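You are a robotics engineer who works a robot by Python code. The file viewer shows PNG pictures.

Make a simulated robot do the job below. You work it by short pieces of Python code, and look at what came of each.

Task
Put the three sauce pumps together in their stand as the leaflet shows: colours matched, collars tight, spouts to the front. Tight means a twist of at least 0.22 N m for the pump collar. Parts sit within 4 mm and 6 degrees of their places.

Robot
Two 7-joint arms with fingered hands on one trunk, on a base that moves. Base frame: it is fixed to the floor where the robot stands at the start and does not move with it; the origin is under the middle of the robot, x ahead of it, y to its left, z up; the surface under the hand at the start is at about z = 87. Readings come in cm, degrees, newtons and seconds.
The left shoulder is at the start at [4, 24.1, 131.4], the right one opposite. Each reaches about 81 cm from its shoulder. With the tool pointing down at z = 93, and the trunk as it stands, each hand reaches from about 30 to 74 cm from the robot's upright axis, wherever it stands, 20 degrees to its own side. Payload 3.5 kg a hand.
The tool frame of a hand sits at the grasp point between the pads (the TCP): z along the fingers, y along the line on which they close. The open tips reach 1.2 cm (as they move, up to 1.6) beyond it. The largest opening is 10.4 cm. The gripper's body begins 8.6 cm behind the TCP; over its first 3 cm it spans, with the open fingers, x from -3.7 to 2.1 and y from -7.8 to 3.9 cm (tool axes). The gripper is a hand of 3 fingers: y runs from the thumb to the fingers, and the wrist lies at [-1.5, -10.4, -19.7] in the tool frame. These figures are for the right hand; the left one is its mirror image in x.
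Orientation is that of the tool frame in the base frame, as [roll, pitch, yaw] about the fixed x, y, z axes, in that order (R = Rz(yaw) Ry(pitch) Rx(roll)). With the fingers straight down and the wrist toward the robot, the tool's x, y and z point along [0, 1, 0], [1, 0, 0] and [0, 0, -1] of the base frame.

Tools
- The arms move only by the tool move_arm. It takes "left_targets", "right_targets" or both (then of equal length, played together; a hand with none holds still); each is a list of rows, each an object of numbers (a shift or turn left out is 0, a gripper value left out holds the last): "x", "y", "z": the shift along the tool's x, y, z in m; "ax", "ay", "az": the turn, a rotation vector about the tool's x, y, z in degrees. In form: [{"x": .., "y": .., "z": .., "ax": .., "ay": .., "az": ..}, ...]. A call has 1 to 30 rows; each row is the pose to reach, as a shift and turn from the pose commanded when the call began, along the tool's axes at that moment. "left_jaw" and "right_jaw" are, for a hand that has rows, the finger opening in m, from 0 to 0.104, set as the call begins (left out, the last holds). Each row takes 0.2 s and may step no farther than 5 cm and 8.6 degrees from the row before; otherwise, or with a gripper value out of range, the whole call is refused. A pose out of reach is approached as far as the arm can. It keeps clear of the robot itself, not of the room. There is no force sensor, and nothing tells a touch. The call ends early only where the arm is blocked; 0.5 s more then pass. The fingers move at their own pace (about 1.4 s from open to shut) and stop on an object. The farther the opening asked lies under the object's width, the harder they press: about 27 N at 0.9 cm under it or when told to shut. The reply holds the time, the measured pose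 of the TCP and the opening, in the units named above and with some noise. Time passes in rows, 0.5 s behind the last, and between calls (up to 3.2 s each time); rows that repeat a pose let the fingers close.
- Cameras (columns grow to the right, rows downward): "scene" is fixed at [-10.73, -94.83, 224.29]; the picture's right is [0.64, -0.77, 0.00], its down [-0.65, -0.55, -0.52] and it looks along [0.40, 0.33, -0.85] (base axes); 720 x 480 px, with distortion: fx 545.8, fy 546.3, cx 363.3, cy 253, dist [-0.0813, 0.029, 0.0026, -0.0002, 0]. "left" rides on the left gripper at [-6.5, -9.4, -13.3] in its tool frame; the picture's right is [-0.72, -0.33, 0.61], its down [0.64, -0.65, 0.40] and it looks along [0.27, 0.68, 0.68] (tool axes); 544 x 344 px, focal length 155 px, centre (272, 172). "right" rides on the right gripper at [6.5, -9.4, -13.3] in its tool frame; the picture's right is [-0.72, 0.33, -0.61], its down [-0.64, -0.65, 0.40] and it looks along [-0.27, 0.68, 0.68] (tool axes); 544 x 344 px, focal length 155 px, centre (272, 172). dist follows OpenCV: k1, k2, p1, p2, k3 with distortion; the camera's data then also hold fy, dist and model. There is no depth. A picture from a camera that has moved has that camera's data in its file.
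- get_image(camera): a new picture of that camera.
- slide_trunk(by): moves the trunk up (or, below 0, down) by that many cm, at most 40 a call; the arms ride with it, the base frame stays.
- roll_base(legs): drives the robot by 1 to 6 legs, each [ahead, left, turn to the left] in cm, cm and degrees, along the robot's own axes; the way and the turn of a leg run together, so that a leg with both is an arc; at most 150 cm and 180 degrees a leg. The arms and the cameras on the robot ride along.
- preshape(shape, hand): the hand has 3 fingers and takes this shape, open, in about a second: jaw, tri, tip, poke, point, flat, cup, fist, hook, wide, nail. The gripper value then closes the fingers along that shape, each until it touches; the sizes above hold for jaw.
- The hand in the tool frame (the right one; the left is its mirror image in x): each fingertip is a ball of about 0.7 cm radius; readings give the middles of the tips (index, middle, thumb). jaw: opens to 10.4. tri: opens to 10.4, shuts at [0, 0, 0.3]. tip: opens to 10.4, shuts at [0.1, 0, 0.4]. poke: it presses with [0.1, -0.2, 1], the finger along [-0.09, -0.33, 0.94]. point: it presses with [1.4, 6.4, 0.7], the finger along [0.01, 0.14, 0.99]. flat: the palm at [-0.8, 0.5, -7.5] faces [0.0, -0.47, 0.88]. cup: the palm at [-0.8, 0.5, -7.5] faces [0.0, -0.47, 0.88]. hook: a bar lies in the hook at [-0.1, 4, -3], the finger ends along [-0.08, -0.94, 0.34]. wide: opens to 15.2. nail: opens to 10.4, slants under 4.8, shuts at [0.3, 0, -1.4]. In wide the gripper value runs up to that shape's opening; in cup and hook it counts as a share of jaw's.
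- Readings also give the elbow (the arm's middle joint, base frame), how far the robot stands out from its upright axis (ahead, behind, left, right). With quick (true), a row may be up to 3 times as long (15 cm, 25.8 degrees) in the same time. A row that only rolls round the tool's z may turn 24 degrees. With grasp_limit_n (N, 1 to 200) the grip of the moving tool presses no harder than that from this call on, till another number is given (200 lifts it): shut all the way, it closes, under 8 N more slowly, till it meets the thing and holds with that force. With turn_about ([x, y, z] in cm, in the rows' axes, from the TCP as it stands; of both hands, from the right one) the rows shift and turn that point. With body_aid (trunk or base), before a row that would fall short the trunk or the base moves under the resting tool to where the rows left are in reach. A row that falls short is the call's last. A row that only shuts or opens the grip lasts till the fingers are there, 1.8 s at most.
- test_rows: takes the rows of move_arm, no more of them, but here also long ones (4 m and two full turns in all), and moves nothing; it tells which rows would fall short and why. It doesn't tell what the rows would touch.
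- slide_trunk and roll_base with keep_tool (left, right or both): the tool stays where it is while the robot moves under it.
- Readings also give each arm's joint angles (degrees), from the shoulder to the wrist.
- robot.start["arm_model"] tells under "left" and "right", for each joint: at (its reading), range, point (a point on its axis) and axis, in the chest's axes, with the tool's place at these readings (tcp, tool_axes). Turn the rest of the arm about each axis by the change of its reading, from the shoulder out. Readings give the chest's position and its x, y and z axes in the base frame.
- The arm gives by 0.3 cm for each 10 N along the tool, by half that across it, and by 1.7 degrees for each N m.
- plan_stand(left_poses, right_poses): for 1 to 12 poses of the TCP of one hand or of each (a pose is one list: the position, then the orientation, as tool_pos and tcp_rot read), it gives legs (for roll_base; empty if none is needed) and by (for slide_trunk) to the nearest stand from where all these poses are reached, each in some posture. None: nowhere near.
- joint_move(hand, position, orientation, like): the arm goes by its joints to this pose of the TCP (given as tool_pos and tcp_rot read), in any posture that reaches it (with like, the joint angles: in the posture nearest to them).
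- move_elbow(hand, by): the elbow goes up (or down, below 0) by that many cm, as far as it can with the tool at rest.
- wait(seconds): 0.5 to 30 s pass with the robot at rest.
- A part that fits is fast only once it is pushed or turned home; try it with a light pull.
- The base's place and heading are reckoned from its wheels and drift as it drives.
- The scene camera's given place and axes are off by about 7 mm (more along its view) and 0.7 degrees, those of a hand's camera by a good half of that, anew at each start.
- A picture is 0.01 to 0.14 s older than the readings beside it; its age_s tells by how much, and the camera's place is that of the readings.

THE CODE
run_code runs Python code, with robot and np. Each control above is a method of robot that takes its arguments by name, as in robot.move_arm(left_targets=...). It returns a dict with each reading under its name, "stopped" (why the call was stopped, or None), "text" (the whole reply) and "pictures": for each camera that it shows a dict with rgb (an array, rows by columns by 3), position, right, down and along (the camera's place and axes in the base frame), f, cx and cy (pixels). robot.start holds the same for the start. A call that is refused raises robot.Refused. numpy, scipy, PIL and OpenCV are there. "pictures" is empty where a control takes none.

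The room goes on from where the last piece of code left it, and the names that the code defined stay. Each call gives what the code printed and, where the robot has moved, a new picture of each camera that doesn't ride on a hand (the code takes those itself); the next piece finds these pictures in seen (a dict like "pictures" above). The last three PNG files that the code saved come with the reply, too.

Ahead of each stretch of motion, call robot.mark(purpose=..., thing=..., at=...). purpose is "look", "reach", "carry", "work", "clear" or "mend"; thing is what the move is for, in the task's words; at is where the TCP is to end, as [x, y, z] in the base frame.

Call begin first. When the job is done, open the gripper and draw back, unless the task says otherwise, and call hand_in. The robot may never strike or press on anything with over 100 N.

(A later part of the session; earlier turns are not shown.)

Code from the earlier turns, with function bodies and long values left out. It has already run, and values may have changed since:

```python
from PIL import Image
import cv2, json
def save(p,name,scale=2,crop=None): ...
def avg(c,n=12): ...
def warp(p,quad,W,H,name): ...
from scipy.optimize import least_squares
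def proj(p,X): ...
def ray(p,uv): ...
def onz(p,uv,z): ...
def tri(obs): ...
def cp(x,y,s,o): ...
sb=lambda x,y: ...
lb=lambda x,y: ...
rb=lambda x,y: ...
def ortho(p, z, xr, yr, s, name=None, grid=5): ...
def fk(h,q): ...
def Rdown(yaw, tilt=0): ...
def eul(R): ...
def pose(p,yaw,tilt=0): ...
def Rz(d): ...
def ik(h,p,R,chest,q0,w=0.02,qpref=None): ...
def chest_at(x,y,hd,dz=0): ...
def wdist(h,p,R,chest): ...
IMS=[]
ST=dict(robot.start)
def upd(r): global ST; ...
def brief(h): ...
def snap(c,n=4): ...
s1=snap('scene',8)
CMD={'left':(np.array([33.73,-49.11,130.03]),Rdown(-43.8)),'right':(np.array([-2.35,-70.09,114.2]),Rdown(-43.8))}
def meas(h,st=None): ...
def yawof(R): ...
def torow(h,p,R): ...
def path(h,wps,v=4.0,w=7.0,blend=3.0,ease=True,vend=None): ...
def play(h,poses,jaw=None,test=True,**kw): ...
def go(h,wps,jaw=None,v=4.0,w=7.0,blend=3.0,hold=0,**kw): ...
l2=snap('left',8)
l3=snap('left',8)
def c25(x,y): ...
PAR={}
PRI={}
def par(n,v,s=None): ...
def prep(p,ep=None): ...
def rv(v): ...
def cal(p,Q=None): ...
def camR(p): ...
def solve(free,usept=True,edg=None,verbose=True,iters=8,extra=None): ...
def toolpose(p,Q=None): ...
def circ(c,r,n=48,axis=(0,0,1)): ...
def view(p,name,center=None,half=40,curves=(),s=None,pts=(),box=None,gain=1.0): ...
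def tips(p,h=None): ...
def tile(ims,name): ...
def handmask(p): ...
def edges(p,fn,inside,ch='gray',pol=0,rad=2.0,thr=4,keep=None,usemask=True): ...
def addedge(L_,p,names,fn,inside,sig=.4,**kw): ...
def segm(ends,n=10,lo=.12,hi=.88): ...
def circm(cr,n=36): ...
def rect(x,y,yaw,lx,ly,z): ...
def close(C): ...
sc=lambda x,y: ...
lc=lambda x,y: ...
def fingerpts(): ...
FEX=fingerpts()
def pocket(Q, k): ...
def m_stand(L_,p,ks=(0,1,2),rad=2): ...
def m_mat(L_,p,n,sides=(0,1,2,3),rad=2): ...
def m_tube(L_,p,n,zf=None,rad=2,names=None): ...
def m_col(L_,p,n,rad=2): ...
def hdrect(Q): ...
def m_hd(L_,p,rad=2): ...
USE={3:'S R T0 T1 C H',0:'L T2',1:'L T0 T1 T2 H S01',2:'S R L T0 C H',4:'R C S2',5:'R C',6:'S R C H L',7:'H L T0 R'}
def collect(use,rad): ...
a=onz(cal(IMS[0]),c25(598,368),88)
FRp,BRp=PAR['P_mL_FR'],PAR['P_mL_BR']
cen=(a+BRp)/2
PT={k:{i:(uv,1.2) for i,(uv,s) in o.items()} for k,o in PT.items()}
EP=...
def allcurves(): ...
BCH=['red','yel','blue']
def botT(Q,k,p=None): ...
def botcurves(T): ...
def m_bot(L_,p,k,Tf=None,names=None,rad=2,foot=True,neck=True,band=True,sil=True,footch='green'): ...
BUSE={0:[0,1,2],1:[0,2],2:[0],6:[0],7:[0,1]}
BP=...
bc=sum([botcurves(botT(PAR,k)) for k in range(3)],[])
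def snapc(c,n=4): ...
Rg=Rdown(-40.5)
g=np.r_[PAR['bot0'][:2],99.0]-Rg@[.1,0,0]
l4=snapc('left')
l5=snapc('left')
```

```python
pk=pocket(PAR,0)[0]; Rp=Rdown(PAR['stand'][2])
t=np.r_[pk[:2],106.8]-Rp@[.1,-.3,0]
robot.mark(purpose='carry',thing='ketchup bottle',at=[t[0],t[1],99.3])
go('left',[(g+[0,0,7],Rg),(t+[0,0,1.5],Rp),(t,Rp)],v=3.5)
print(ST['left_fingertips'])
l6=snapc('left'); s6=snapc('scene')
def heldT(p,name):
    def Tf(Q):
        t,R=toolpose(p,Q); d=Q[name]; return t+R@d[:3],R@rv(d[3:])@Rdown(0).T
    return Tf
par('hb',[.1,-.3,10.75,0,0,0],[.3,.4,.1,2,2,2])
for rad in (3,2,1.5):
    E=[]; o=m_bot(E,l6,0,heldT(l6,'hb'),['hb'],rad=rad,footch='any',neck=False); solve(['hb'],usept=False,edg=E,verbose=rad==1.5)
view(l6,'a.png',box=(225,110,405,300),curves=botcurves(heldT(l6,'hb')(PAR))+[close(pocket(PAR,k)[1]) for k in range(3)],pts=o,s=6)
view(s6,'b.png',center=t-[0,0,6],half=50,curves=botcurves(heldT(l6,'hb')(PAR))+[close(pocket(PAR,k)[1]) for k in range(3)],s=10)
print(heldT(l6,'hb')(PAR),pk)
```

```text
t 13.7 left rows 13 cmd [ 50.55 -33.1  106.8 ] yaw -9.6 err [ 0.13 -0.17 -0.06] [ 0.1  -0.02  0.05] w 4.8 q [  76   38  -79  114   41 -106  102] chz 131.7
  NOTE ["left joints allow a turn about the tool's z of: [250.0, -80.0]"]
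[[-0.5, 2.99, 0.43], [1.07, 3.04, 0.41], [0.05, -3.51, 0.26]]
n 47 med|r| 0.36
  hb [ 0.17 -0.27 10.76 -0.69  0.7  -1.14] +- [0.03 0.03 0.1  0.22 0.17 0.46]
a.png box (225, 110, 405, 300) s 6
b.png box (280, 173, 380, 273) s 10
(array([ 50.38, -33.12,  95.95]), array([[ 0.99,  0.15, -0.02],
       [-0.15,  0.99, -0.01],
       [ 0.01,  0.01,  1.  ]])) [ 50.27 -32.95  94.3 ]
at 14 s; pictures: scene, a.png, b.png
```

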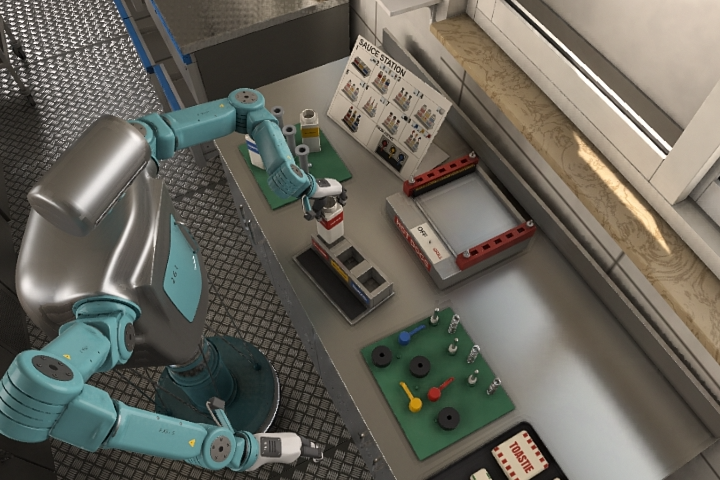

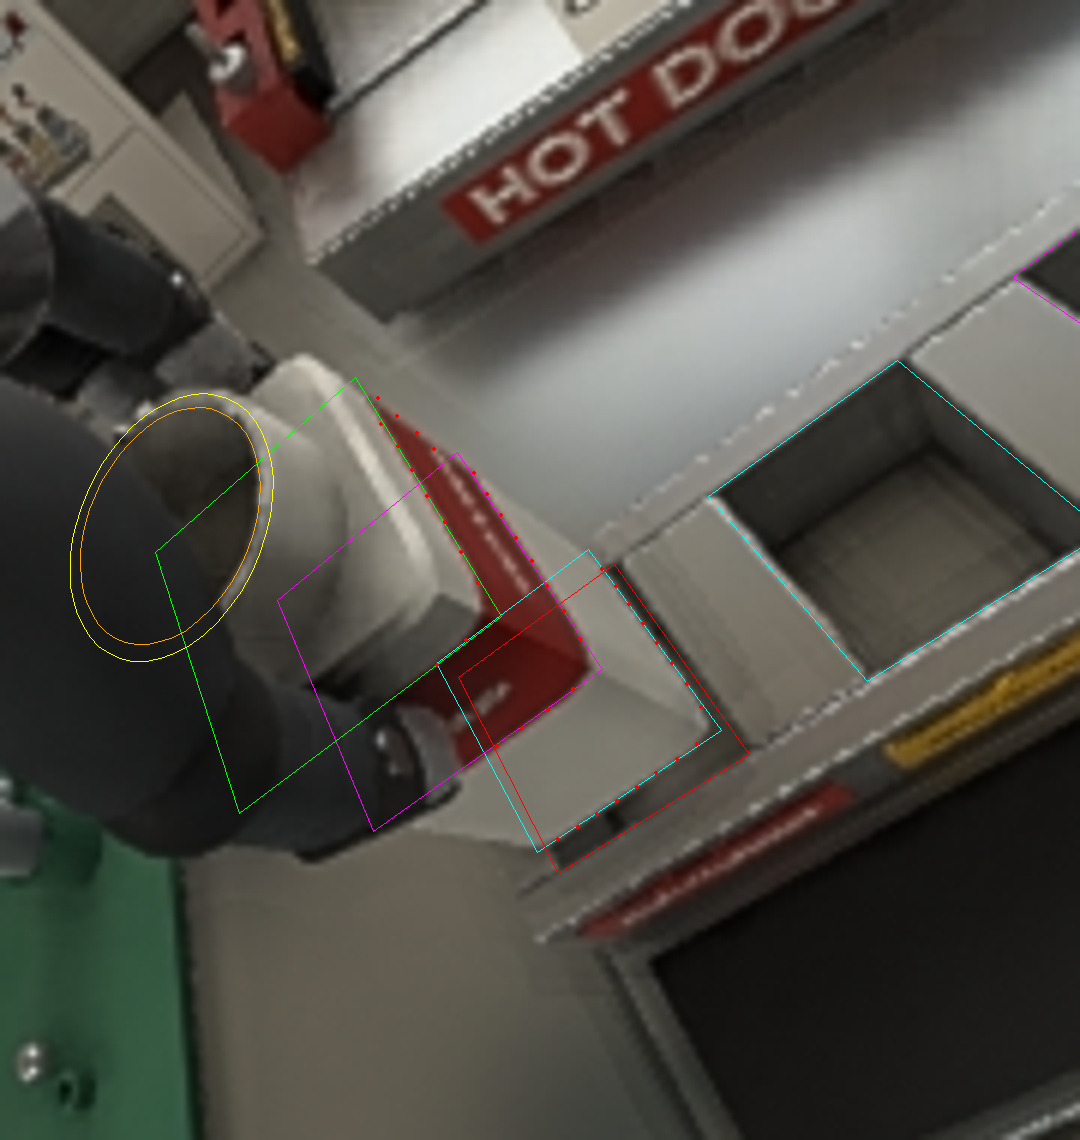

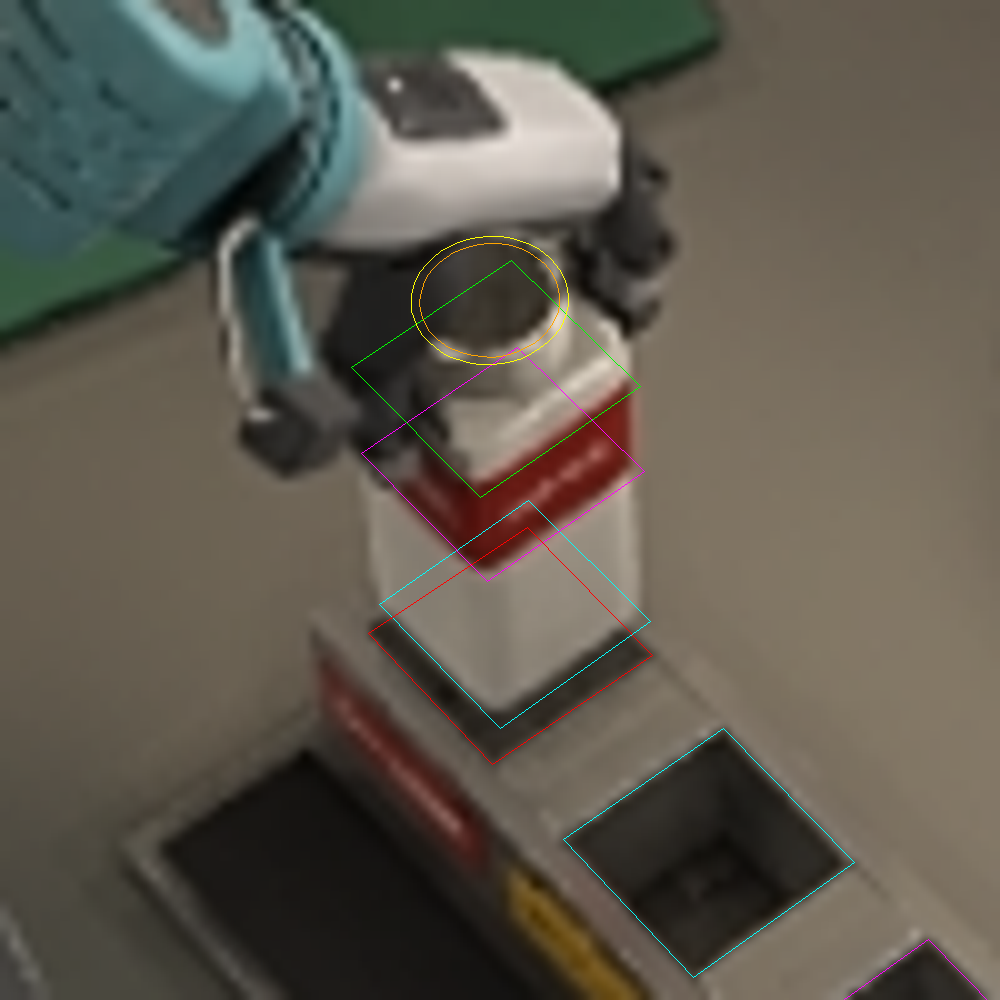

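```python
PAR['botd']=np.r_[PAR['botd'],.15,.25]; PRI['botd']=(PAR['botd'].copy(),np.array([.1,1,1,1,.01,1,.2,.2]))  # + foot inset, corner radius
def botcurves(T):
    t,R=T; w,b0,b1,zt,ro,ri=PAR['botd'][:6]
    return [close(rect(0,0,0,w,w,z))@R.T+t for z in(0,b0,b1)]+[circ([0,0,zt],r)@R.T+t for r in(ro,ri)]
def m_bot(L_,p,k,Tf=None,names=None,rad=2,foot=True,neck=True,band=True,sil=True,zlo=.8):
    Tf=Tf or (lambda Q:botT(Q,k)); names=(names or ['bot%d'%k,'matz'])+['botd']; out=[]; t,R=Tf(PAR); cl=R.T@(cal(p)['position']-t); w=PAR['botd'][0]
    N=np.array([[0,-1],[1,0],[0,1],[-1,0]]); vis=[(cl[:2]@n-w/2)/np.linalg.norm(cl-[0,0,8])>.1 for n in N]
    def W(Q,X): t,R=Tf(Q); return np.array(X)@R.T+t
    for j in range(4):
        if not vis[j]: continue
        for zi,dz in ((1,1),(2,-1)) if band else ():
            def ends(Q,j=j,zi=zi,dz=dz): C=rect(0,0,0,Q['botd'][0],Q['botd'][0],Q['botd'][zi]); return W(Q,[C[j],C[(j+1)%4],(C[j]+C[(j+1)%4])/2+[0,0,30*dz]])
            out+=list(addedge(L_,p,names,*segm(ends,8),ch=BCH[k],pol=1,rad=rad,thr=5,sig=.8))
        if foot:
            def ends(Q,j=j): C=rect(0,0,0,Q['botd'][0],Q['botd'][0],Q['botd'][6]); return W(Q,[C[j],C[(j+1)%4],(C[j]+C[(j+1)%4])/2+[0,0,30]])
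            out+=list(addedge(L_,p,names,*segm(ends,8),pol=1,rad=rad,thr=8,sig=.4))
    if sil:
        front=[(cl[:2]@n-w/2)>0 for n in N]
        for j in range(4):
            if front[j]!=front[j-1]:
                def ends(Q,j=j):
                    r=Q['botd'][7]; C=rect(0,0,0,Q['botd'][0]-2*r,Q['botd'][0]-2*r,0)[j]; v=C[:2]-cl[:2]; nn=np.array([-v[1],v[0],0])/np.linalg.norm(v); nn*=np.sign(nn@C); C=C+r*nn
                    return W(Q,[C+[0,0,zlo],C+[0,0,7],[0,0,4]])
                out+=list(addedge(L_,p,names,*segm(ends,8,0,1),pol=1,rad=rad,thr=6,sig=.4))
    if neck:
        fn0,ins0,U=circm(lambda Q:(np.array([0,0,Q['botd'][3]]),Q['botd'][5]),24)
        out+=list(addedge(L_,p,names,lambda Q:W(Q,fn0(Q)),lambda Q:(ins0(Q)[0]@Tf(Q)[1].T,W(Q,ins0(Q)[1])),pol=-1,rad=rad,thr=6,sig=.6))
    return out
print(l4['id'],l5['id'],l6['id'],s6['id'])
USE.update({8:'T0 H L',10:'S12 H R C01 T0',11:'S12'}); BUSE[8]=[0]
for rad in (2,1.5):
    EDG,EP=collect(USE,rad)
    for i,ks in BUSE.items():
        for k in ks: EP[i]+=m_bot(EDG,IMS[i],k,rad=rad)
    o1=m_bot(EDG,l6,0,heldT(l6,'hb'),['hb'],rad=rad); o2=m_bot(EDG,s6,0,heldT(l6,'hb'),['hb','im%d'%l6['id']],rad=rad,neck=False)
    solve(list(PAR),verbose=rad==1.5,extra=FEX,iters=4)
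cv=botcurves(heldT(l6,'hb')(PAR))+[close(pocket(PAR,k)[1]) for k in range(3)]
view(l6,'a.png',box=(200,0,544,344),curves=cv+allcurves(),pts=o1+EP[10],s=4)
view(s6,'b.png',center=t-[0,0,6],half=50,curves=cv,pts=o2,s=10)
print(heldT(l6,'hb')(PAR),pocket(PAR,0)[0],[PAR['im%d'%i] for i in (8,10)])
```

```text
8 9 10 11
n 3066 med|r| 0.24
  he_left [-0.19 -0.11  0.19 -0.32  0.37  0.22] +- [0.04 0.05 0.08 0.08 0.08 0.06]
  in_left [-0.17 -0.44 -0.13] +- [0.19 0.21 0.24]
  he_right [-0.14  0.3  -0.27 -0.14 -0.16  0.02] +- [0.06 0.06 0.1  0.1  0.12 0.06]
  in_right [ 0.12 -0.8  -0.49] +- [0.26 0.31 0.28]
  he_scene [ 0.9  -0.44 -0.07 -0.3  -0.07  0.84] +- [0.24 0.26 0.21 0.1  0.09 0.08]
  in_scene [-0.   -0.02 -0.05] +- [0.1 0.3 0.3]
  ep0 [-0.09  0.12  0.53] +- [0.08 0.09 0.06]
  ep1 [-0.  0. -0.] +- [0. 0. 0.]
  stand [ 48.8  -41.87  -9.68  94.21   5.8    8.98] +- [0.06 0.05 0.1  0.09 0.01 0.02]
  matR [ 38.49 -80.07 -22.31  27.78  31.71] +- [0.09 0.09 0.13 0.07 0.08]
  matL [ 67.37  -0.45 -21.33  27.89  29.77] +- [0.08 0.08 0.13 0.08 0.11]
  matz [88.22  0.4 ] +- [0.1  0.08]
  tube0 [63.98 -9.29] +- [0.07 0.05]
  tube1 [67.42 -0.45] +- [0.08 0.06]
  tube2 [70.86  8.31] +- [0.09 0.08]
  col0 [ 33.58 -65.87] +- [0.07 0.07]
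  col1 [ 37.83 -75.17] +- [0.08 0.08]
  col2 [ 31.8  -88.82] +- [0.09 0.1 ]
  tubed [102.62   2.18   0.99] +- [0.09 0.01 0.  ]
  cold [90.64  2.58  0.53  2.35] +- [0.09 0.01 0.01 0.04]
  hd [ 65.52 -50.91 -21.31  20.    89.73  93.49] +- [0.07 0.06 0.13 0.05 0.1  0.09]
  bot0 [ 72.2  -13.27 -40.4 ] +- [0.07 0.05 0.3 ]
  bot1 [ 75.75  -0.72 -42.83] +- [0.08 0.07 0.52]
  bot2 [60.42  6.86  8.76] +- [0.08 0.07 0.86]
  botd [ 5.57  7.59 11.61 14.98  2.05  1.82  0.42  0.6 ] +- [0.04 0.07 0.07 0.07 0.01 0.01 0.07 0.07]
  hb [ 0.2  -0.28 10.79 -0.43  0.4  -1.44] +- [0.05 0.05 0.09 0.24 0.18 0.4 ]
a.png box (200, 0, 544, 344) s 4
b.png box (280, 173, 380, 273) s 10
(array([ 50.35, -33.  ,  95.95]), array([[ 0.99,  0.14, -0.01],
       [-0.14,  0.99, -0.01],
       [ 0.01,  0.01,  1.  ]])) [ 50.31 -33.02  94.21] [array([ 0.04,  0.02,  0.02, -0.03,  0.02, -0.01]), array([-0.03,  0.08,  0.03, -0.01, -0.01,  0.07])]
at 14 s; pictures: a.png, b.png
```

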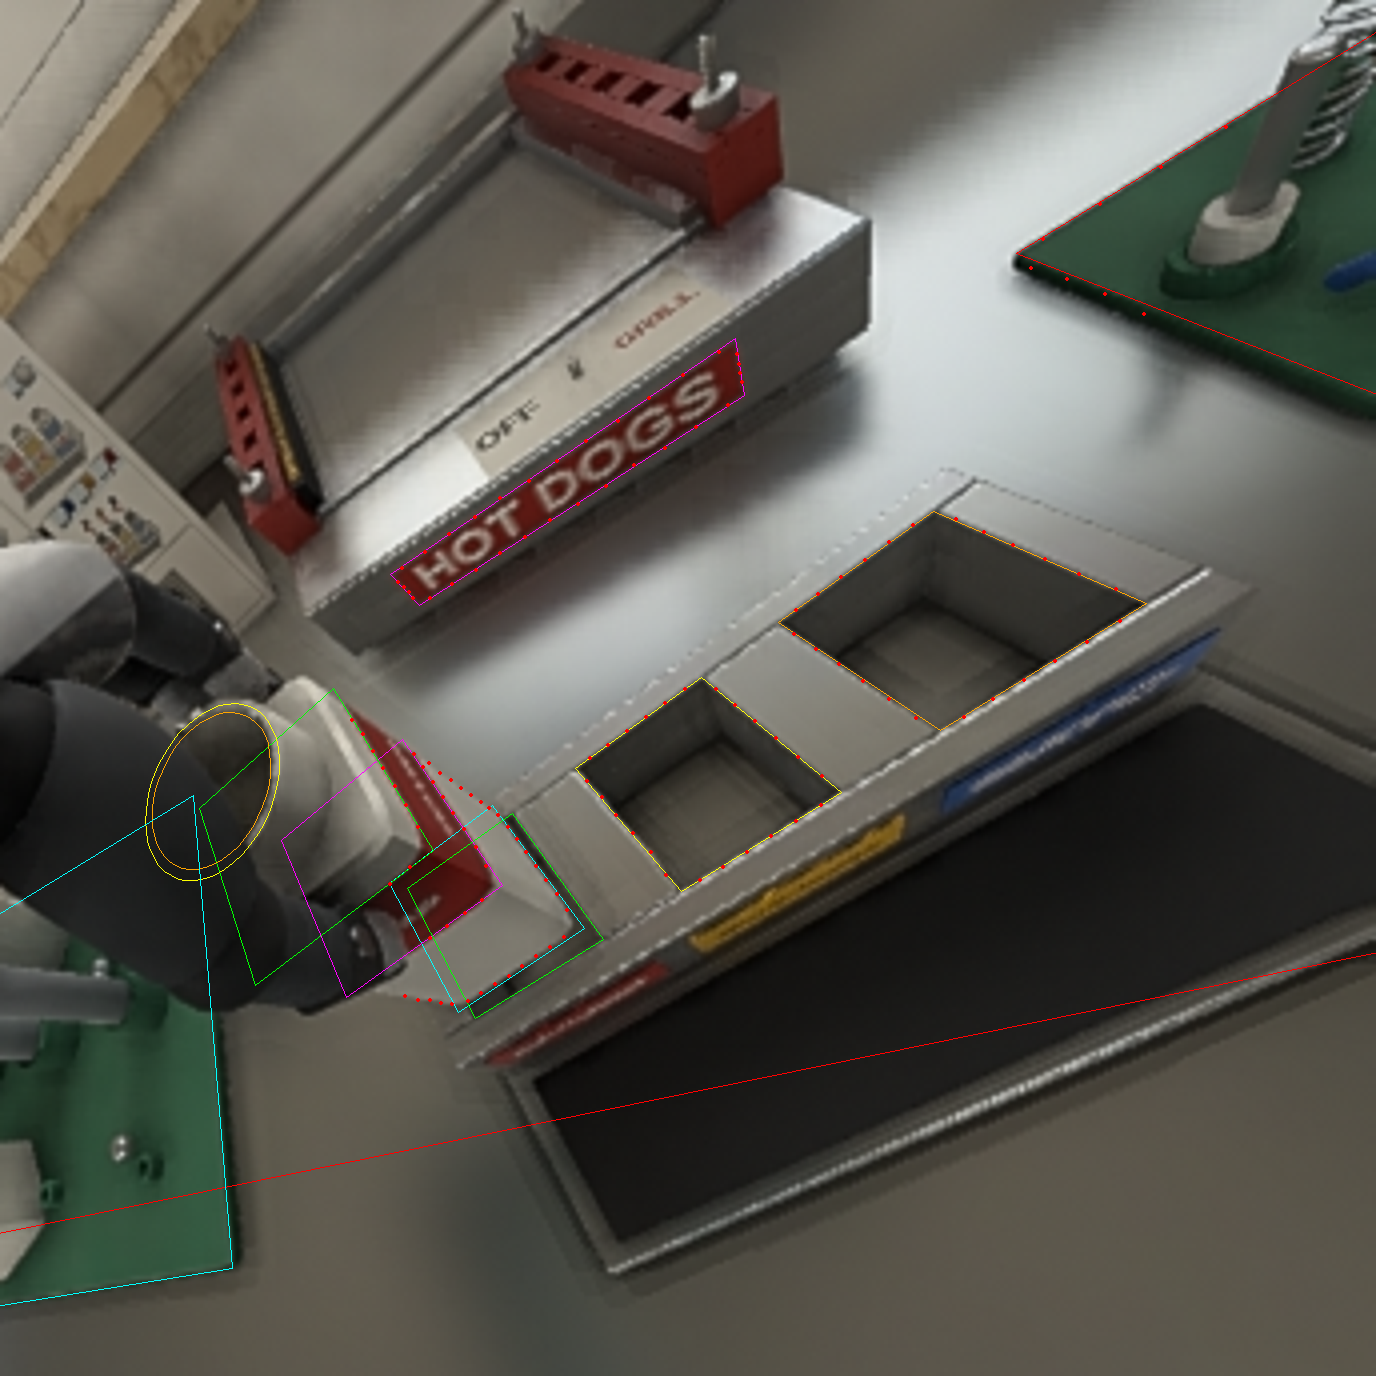

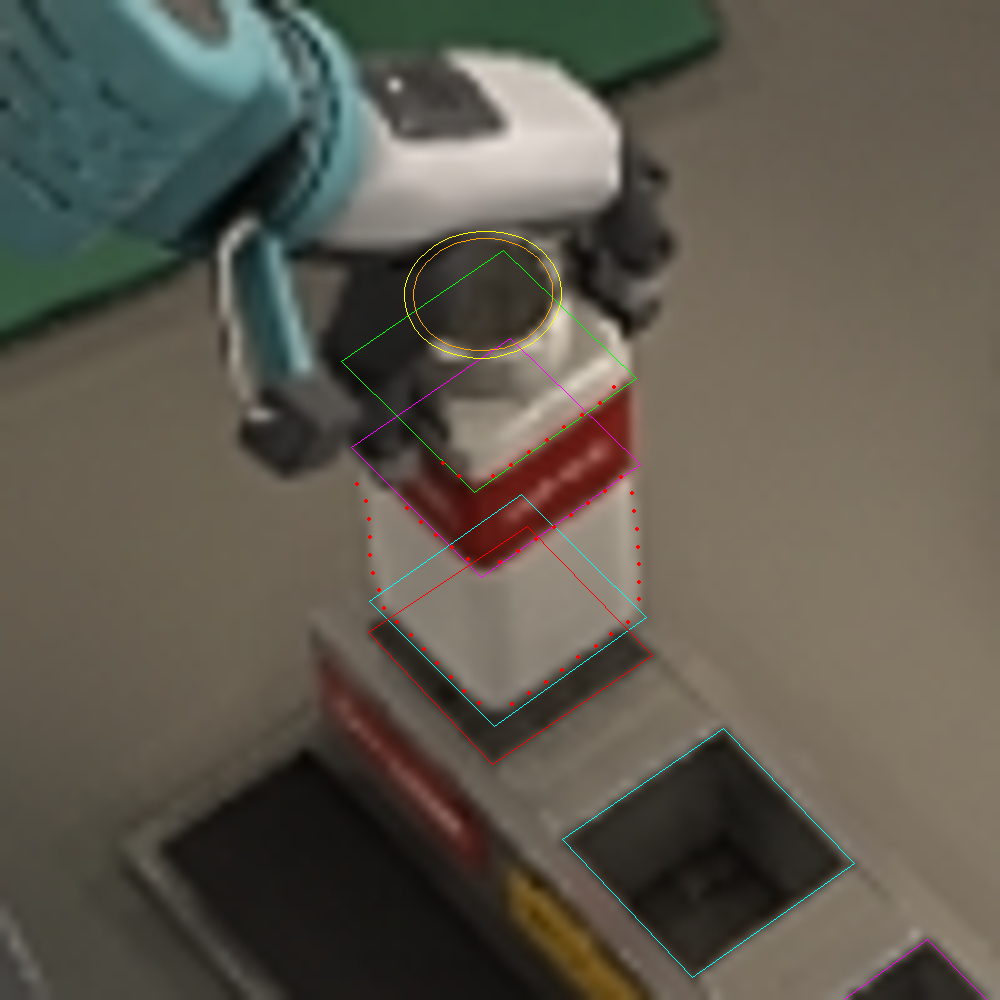

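```python
def zon(p,xy,uv):
    c=cal(p); f=lambda z:proj(c,np.r_[xy,z])[0]-uv
    s=least_squares(f,[90.]); return s.x[0],s.fun
print(zon(l6,pocket(PAR,1)[1][1][:2],cp(718,737,4,(200,0))),zon(l6,pocket(PAR,2)[1][1][:2],cp(922,600,4,(200,0))),zon(s6,pocket(PAR,1)[1][2][:2],cp(713,838,10,(280,173))))
Rp=Rdown(-10.8); t1=CMD['left'][0]+[-.03,-.02,0]
go('left',[(np.r_[t1[:2],105.6],Rp),(np.r_[t1[:2],103.5],Rp)],v=1.2)
l7=snapc('left')
view(l7,'a.png',box=(225,110,405,300),curves=botcurves(heldT(l7,'hb')(PAR))+[close(pocket(PAR,k)[1]) for k in range(3)],s=6)
```

```text
(np.float64(88.13123749321), array([ 1.66, -0.67])) (np.float64(88.1085983803112), array([-0.02, -0.  ])) (np.float64(88.25240999672333), array([ 1.2 , -0.02]))
t 14.8 left rows 4 cmd [ 50.52 -33.12 103.5 ] yaw -10.8 err [ 0.01 -0.01 -0.09] [0.12 0.08 0.2 ] w 4.8 q [  72   38  -81  113   37 -102  102] chz 131.7
  NOTE ["left joints allow a turn about the tool's z of: [250.0, -80.0]"]
a.png box (225, 110, 405, 300) s 6
at 15 s; pictures: scene, a.png
```

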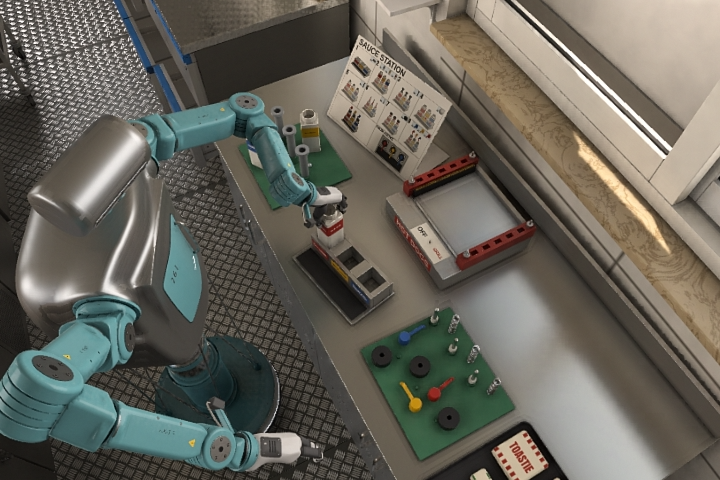

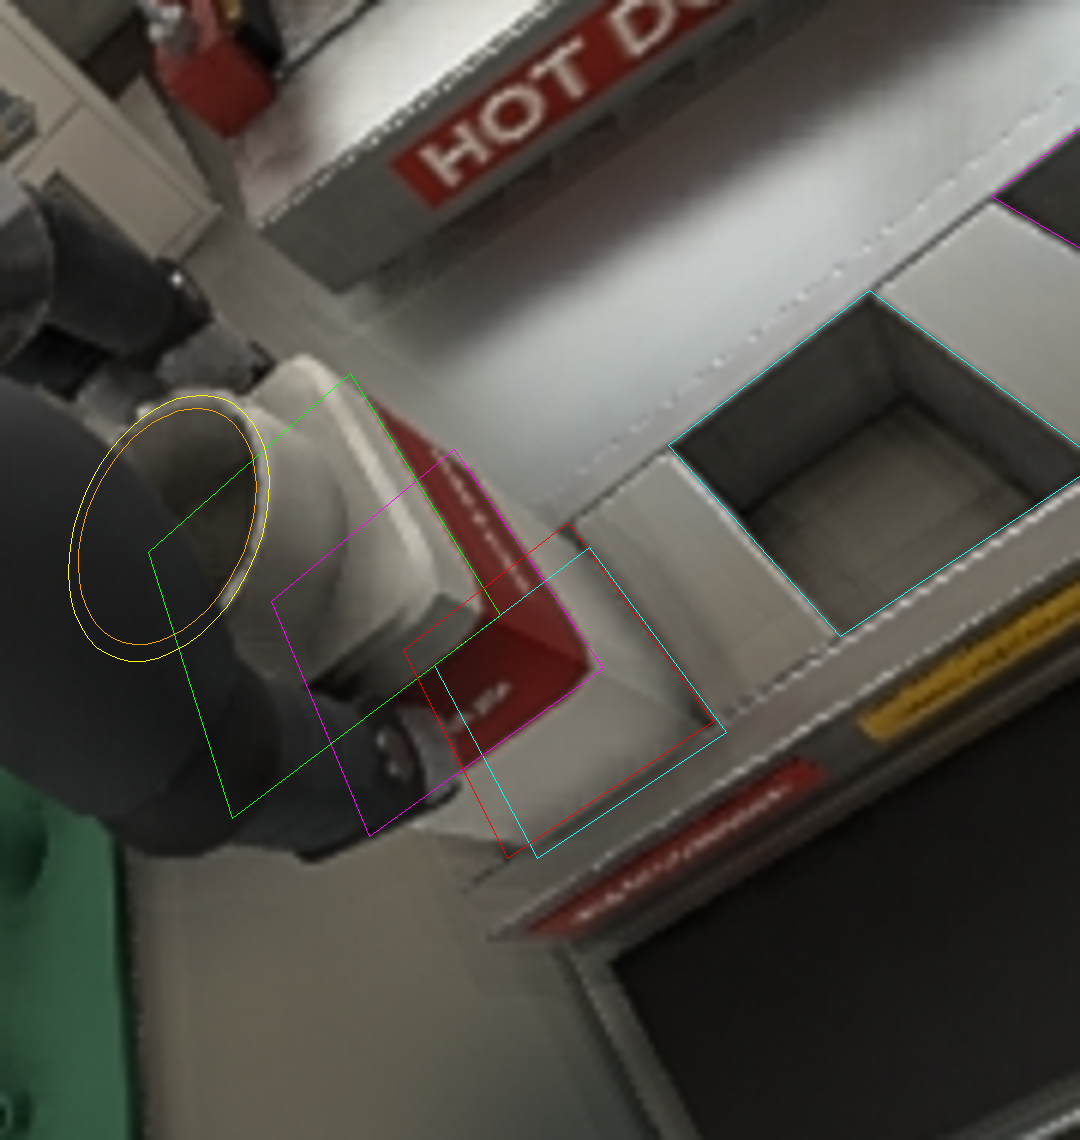

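```python
go('left',[(np.r_[t1[:2],98.9],Rp)],v=1.8)
l8=snapc('left')
robot.mark(purpose='clear',thing='ketchup bottle',at=[t1[0],t1[1],107])
go('left',[CMD['left']],jaw=7.8)
Rg=Rdown(PAR['bot1'][2]); g=np.r_[PAR['bot1'][:2],99.0]-Rg@[.15,-.2,0]
robot.mark(purpose='reach',thing='mustard bottle',at=g.tolist())
go('left',[(np.r_[t1[:2],109],Rp),(g+[0,0,9],Rg)])
l9=snapc('left'); s9=snapc('scene')
view(l8,'a.png',box=(225,110,405,300),curves=botcurves(heldT(l8,'hb')(PAR))+[close(pocket(PAR,k)[1]) for k in range(3)],s=6)
view(l9,'b.png',box=(100,0,544,344),curves=botcurves(botT(PAR,1))+allcurves(),s=4)
```

```text
t 16.0 left rows 4 cmd [ 50.52 -33.12  98.9 ] yaw -10.8 err [0.07 0.02 0.26] [-0.  -0.   0.2] w 4.8 q [ 69  38 -85 110  33 -97 104] chz 131.4
  NOTE ["left joints allow a turn about the tool's z of: [240.0, -80.0]"]
t 17.3 left rows 1 cmd [ 50.52 -33.12  98.9 ] yaw -10.8 err [ 0.01 -0.03 -0.03] [0.12 0.08 0.2 ] w 8.07 q [ 69  38 -85 110  33 -97 104] chz 131.39
  NOTE ["left joints allow a turn about the tool's z of: [240.0, -80.0]"]
t 20.8 left rows 15 cmd [ 75.79  -0.96 108.  ] yaw -42.8 err [-0.06  0.07 -0.03] [-0.06 -0.21 -0.27] w 8.08 q [ 67  90 -71  82  98 -46 -10] chz 131.53
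  NOTE ["left joints allow a turn about the tool's z of: [60.0, -150.0]"]
a.png box (225, 110, 405, 300) s 6
b.png box (100, 0, 544, 344) s 4
at 21 s; pictures: scene, a.png, b.png
```

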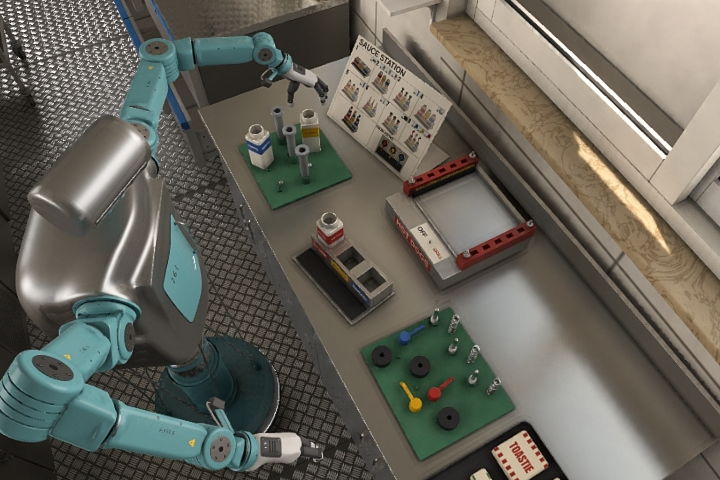

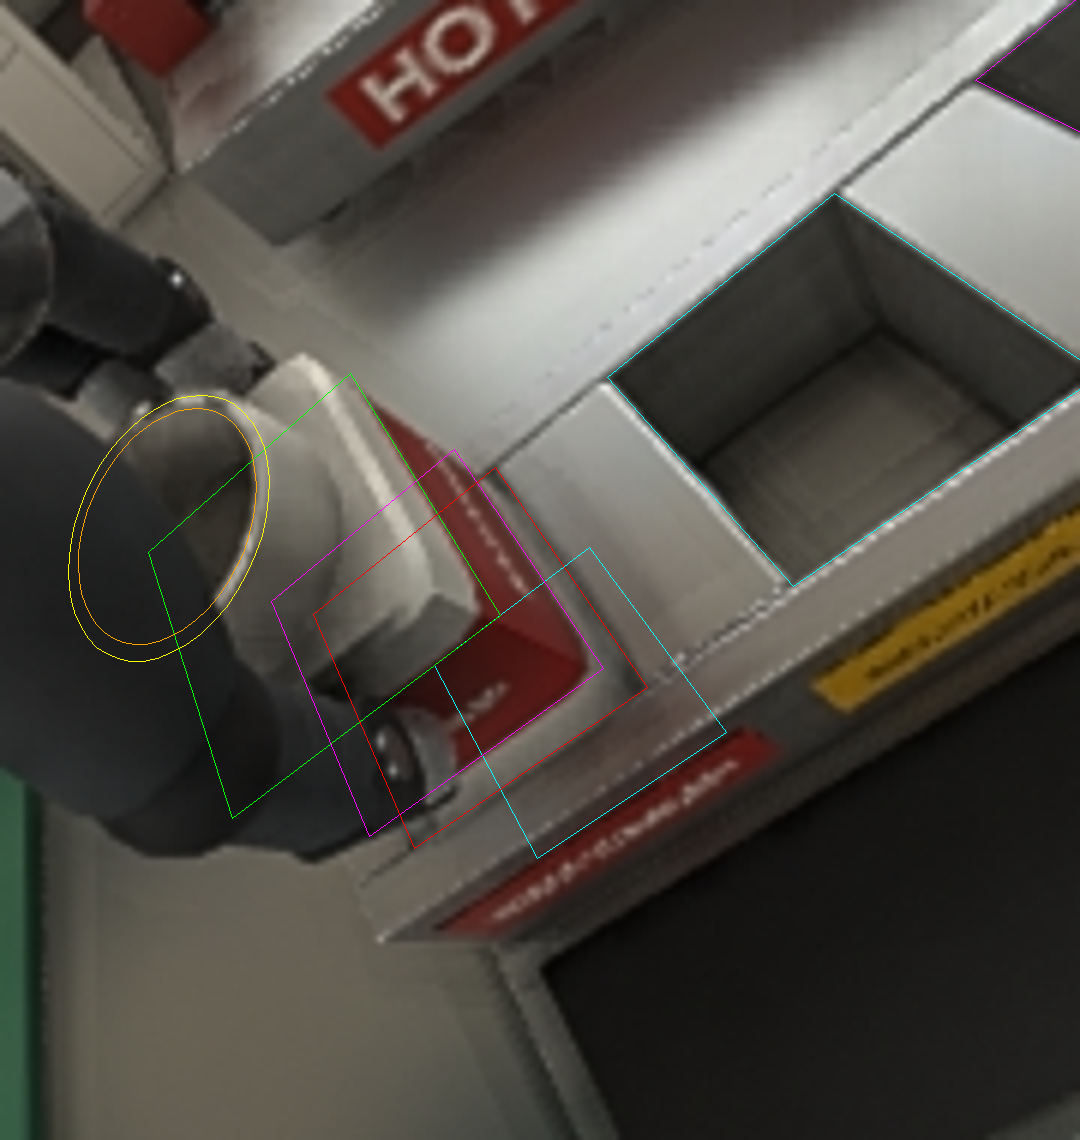

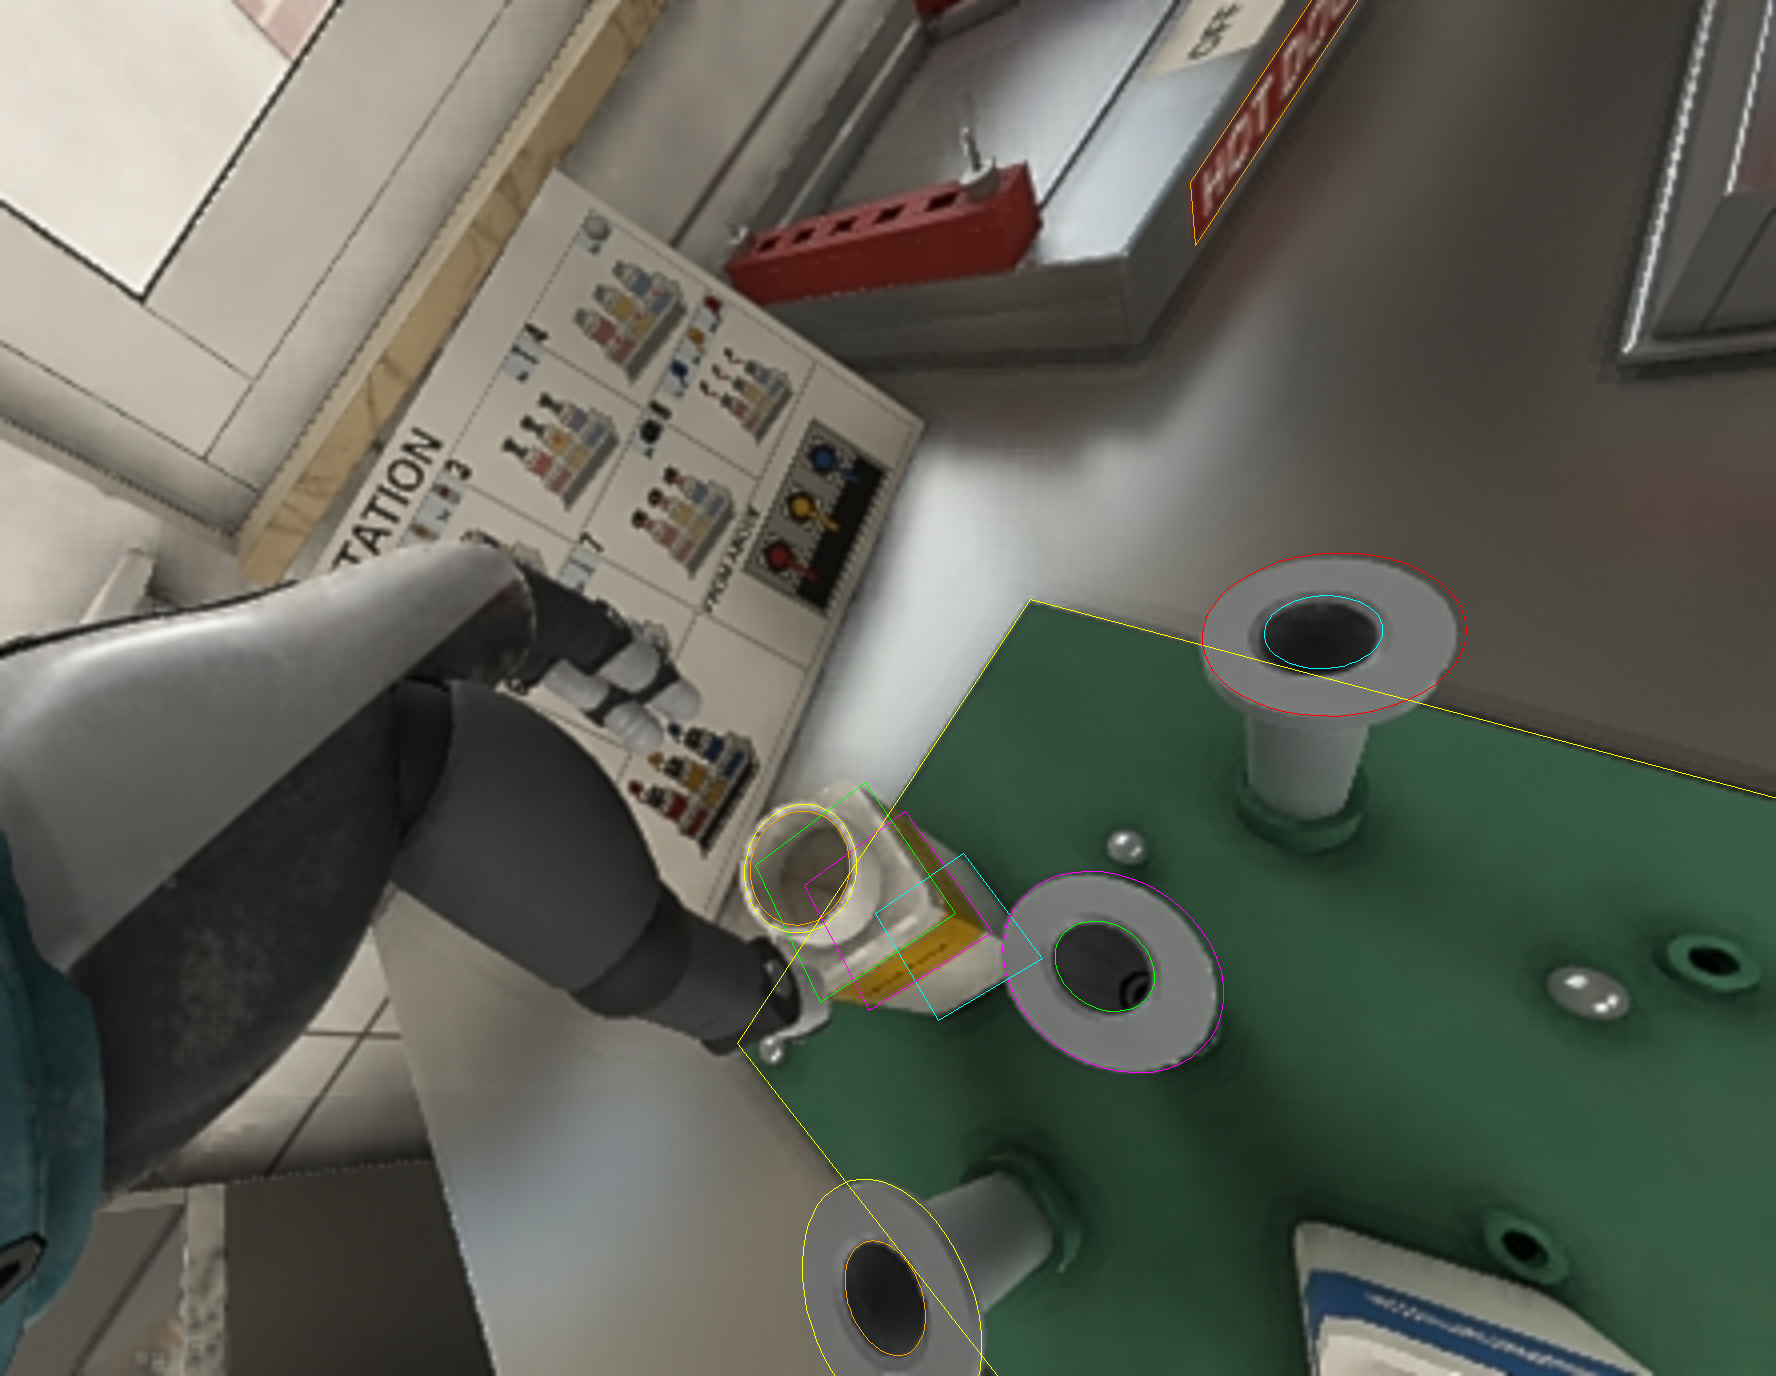

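```python
USE.update({l9['id']:'T0 T1 T2 L',l7['id']:'S12 H',l8['id']:'S12 H'}); BUSE[l9['id']]=[1]
def refit(verbose=True,rads=(2,1.5),more=None):
    global EDG,EP
    for rad in rads:
        EDG,EP=collect(USE,rad)
        for i,ks in BUSE.items():
            for k in ks: EP.setdefault(i,[]); EP[i]+=m_bot(EDG,IMS[i],k,rad=rad)
        if more: more(EDG,rad)
        used={'im%d'%e[0] for e in EDG}|{'im%d'%i for o in PT.values() for i in o}; nm={n for e in EDG for n in e[1]}
        free=[k for k in PAR if k in used or k in nm or k[:2] in('he','in','ep','P_')]
        solve(free,verbose=verbose and rad==rads[-1],extra=FEX,iters=4)
refit()
# leaflet plane
cs=cal(IMS[0]); c9=cal(l9); c1=cal(IMS[1])
TR=tri([(cs,c25(1131,262)),(c9,cp(556,170,4,(100,0))),(c1,c25(812,110))]); BR=tri([(c9,cp(925,422,4,(100,0))),(c1,c25(914,283)),(cal(l3),c25(770,378))]); TL=tri([(cs,c25(897,88)),(cal(IMS[4]),c25(300,775))]); BL=tri([(cs,c25(818,287)),(cal(l3),c25(622,724)),(cal(l2),c25(543,800))])
print(TR,BR,BL,TL)
LF=(BL[0]+TR[0]-BR[0],BR[0]-BL[0],BR[0]-TR[0])
def leaf(p,name,W=1600,H=1200,u=(0,1),v=(0,1)):
    U,V=np.meshgrid(np.linspace(*u,W),np.linspace(*v,H)); X=LF[0]+U.reshape(-1,1)*LF[1]+V.reshape(-1,1)*LF[2]
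    uv=proj(cal(p),X).astype(np.float32); im=cv2.remap(p['rgb'],uv[:,0].reshape(H,W),uv[:,1].reshape(H,W),cv2.INTER_LANCZOS4)
    im=np.clip(im*(230/np.percentile(im,90)),0,255).astype(np.uint8); Image.fromarray(im).save(name)
leaf(l9,'a.png'); leaf(l2,'b.png'); leaf(l3,'c.png')
```

```text
n 3322 med|r| 0.25
  he_left [-0.2  -0.11  0.2  -0.31  0.35  0.22] +- [0.04 0.05 0.08 0.07 0.07 0.05]
  in_left [-0.09 -0.46 -0.14] +- [0.18 0.2  0.22]
  he_right [-0.14  0.32 -0.23 -0.13 -0.16  0.02] +- [0.05 0.06 0.1  0.09 0.11 0.06]
  in_right [ 0.09 -0.79 -0.4 ] +- [0.25 0.31 0.27]
  he_scene [ 0.91 -0.48 -0.08 -0.28 -0.06  0.84] +- [0.24 0.26 0.19 0.1  0.09 0.07]
  in_scene [-0.   -0.02 -0.04] +- [0.1 0.3 0.3]
  ep0 [-0.1   0.12  0.54] +- [0.08 0.09 0.06]
  ep1 [-0.  0. -0.] +- [0. 0. 0.]
  stand [ 48.81 -41.87  -9.68  94.19   5.83   8.98] +- [0.05 0.04 0.08 0.09 0.01 0.02]
  matR [ 38.5  -80.08 -22.3   27.78  31.72] +- [0.08 0.08 0.12 0.07 0.07]
  matL [ 67.38  -0.42 -21.33  27.88  29.78] +- [0.07 0.06 0.12 0.08 0.08]
  matz [88.18  0.41] +- [0.1  0.08]
  tube0 [64.02 -9.25] +- [0.06 0.04]
  tube1 [67.47 -0.42] +- [0.06 0.05]
  tube2 [70.9   8.37] +- [0.07 0.06]
  col0 [ 33.59 -65.88] +- [0.06 0.06]
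  col1 [ 37.84 -75.17] +- [0.07 0.07]
  col2 [ 31.81 -88.82] +- [0.08 0.09]
  tubed [102.53   2.18   0.99] +- [0.08 0.01 0.  ]
  cold [90.61  2.58  0.53  2.35] +- [0.09 0.01 0.01 0.04]
  hd [ 65.56 -50.91 -21.35  19.97  89.67  93.37] +- [0.06 0.05 0.12 0.04 0.09 0.09]
  bot0 [ 72.2  -13.25 -40.35] +- [0.06 0.05 0.3 ]
  bot1 [ 75.75  -0.72 -42.71] +- [0.07 0.05 0.4 ]
  bot2 [60.42  6.87  8.74] +- [0.07 0.06 0.86]
  botd [ 5.56  7.6  11.61 15.    2.05  1.84  0.42  0.59] +- [0.03 0.07 0.07 0.06 0.01 0.01 0.06 0.06]
(array([ 99.1 , -37.39, 113.62]), [array([-0.3, -1.1]), array([0.2, 0.9]), array([ 1.1, -0.5])]) (array([ 84.09, -34.98,  88.31]), [array([ 0.2, -0.1]), array([0.2, 0.3]), array([-0.6, -0.2])]) (array([91.26,  6.45, 87.14]), [array([ 0.4, -0.1]), array([0.7, 0.4]), array([-0.5,  0.1])]) (array([ 99.42,  -1.3 , 119.35]), [array([0.5, 0.3]), array([-0.5,  0.7])])
at 21 s; pictures: a.png, b.png, c.png
```

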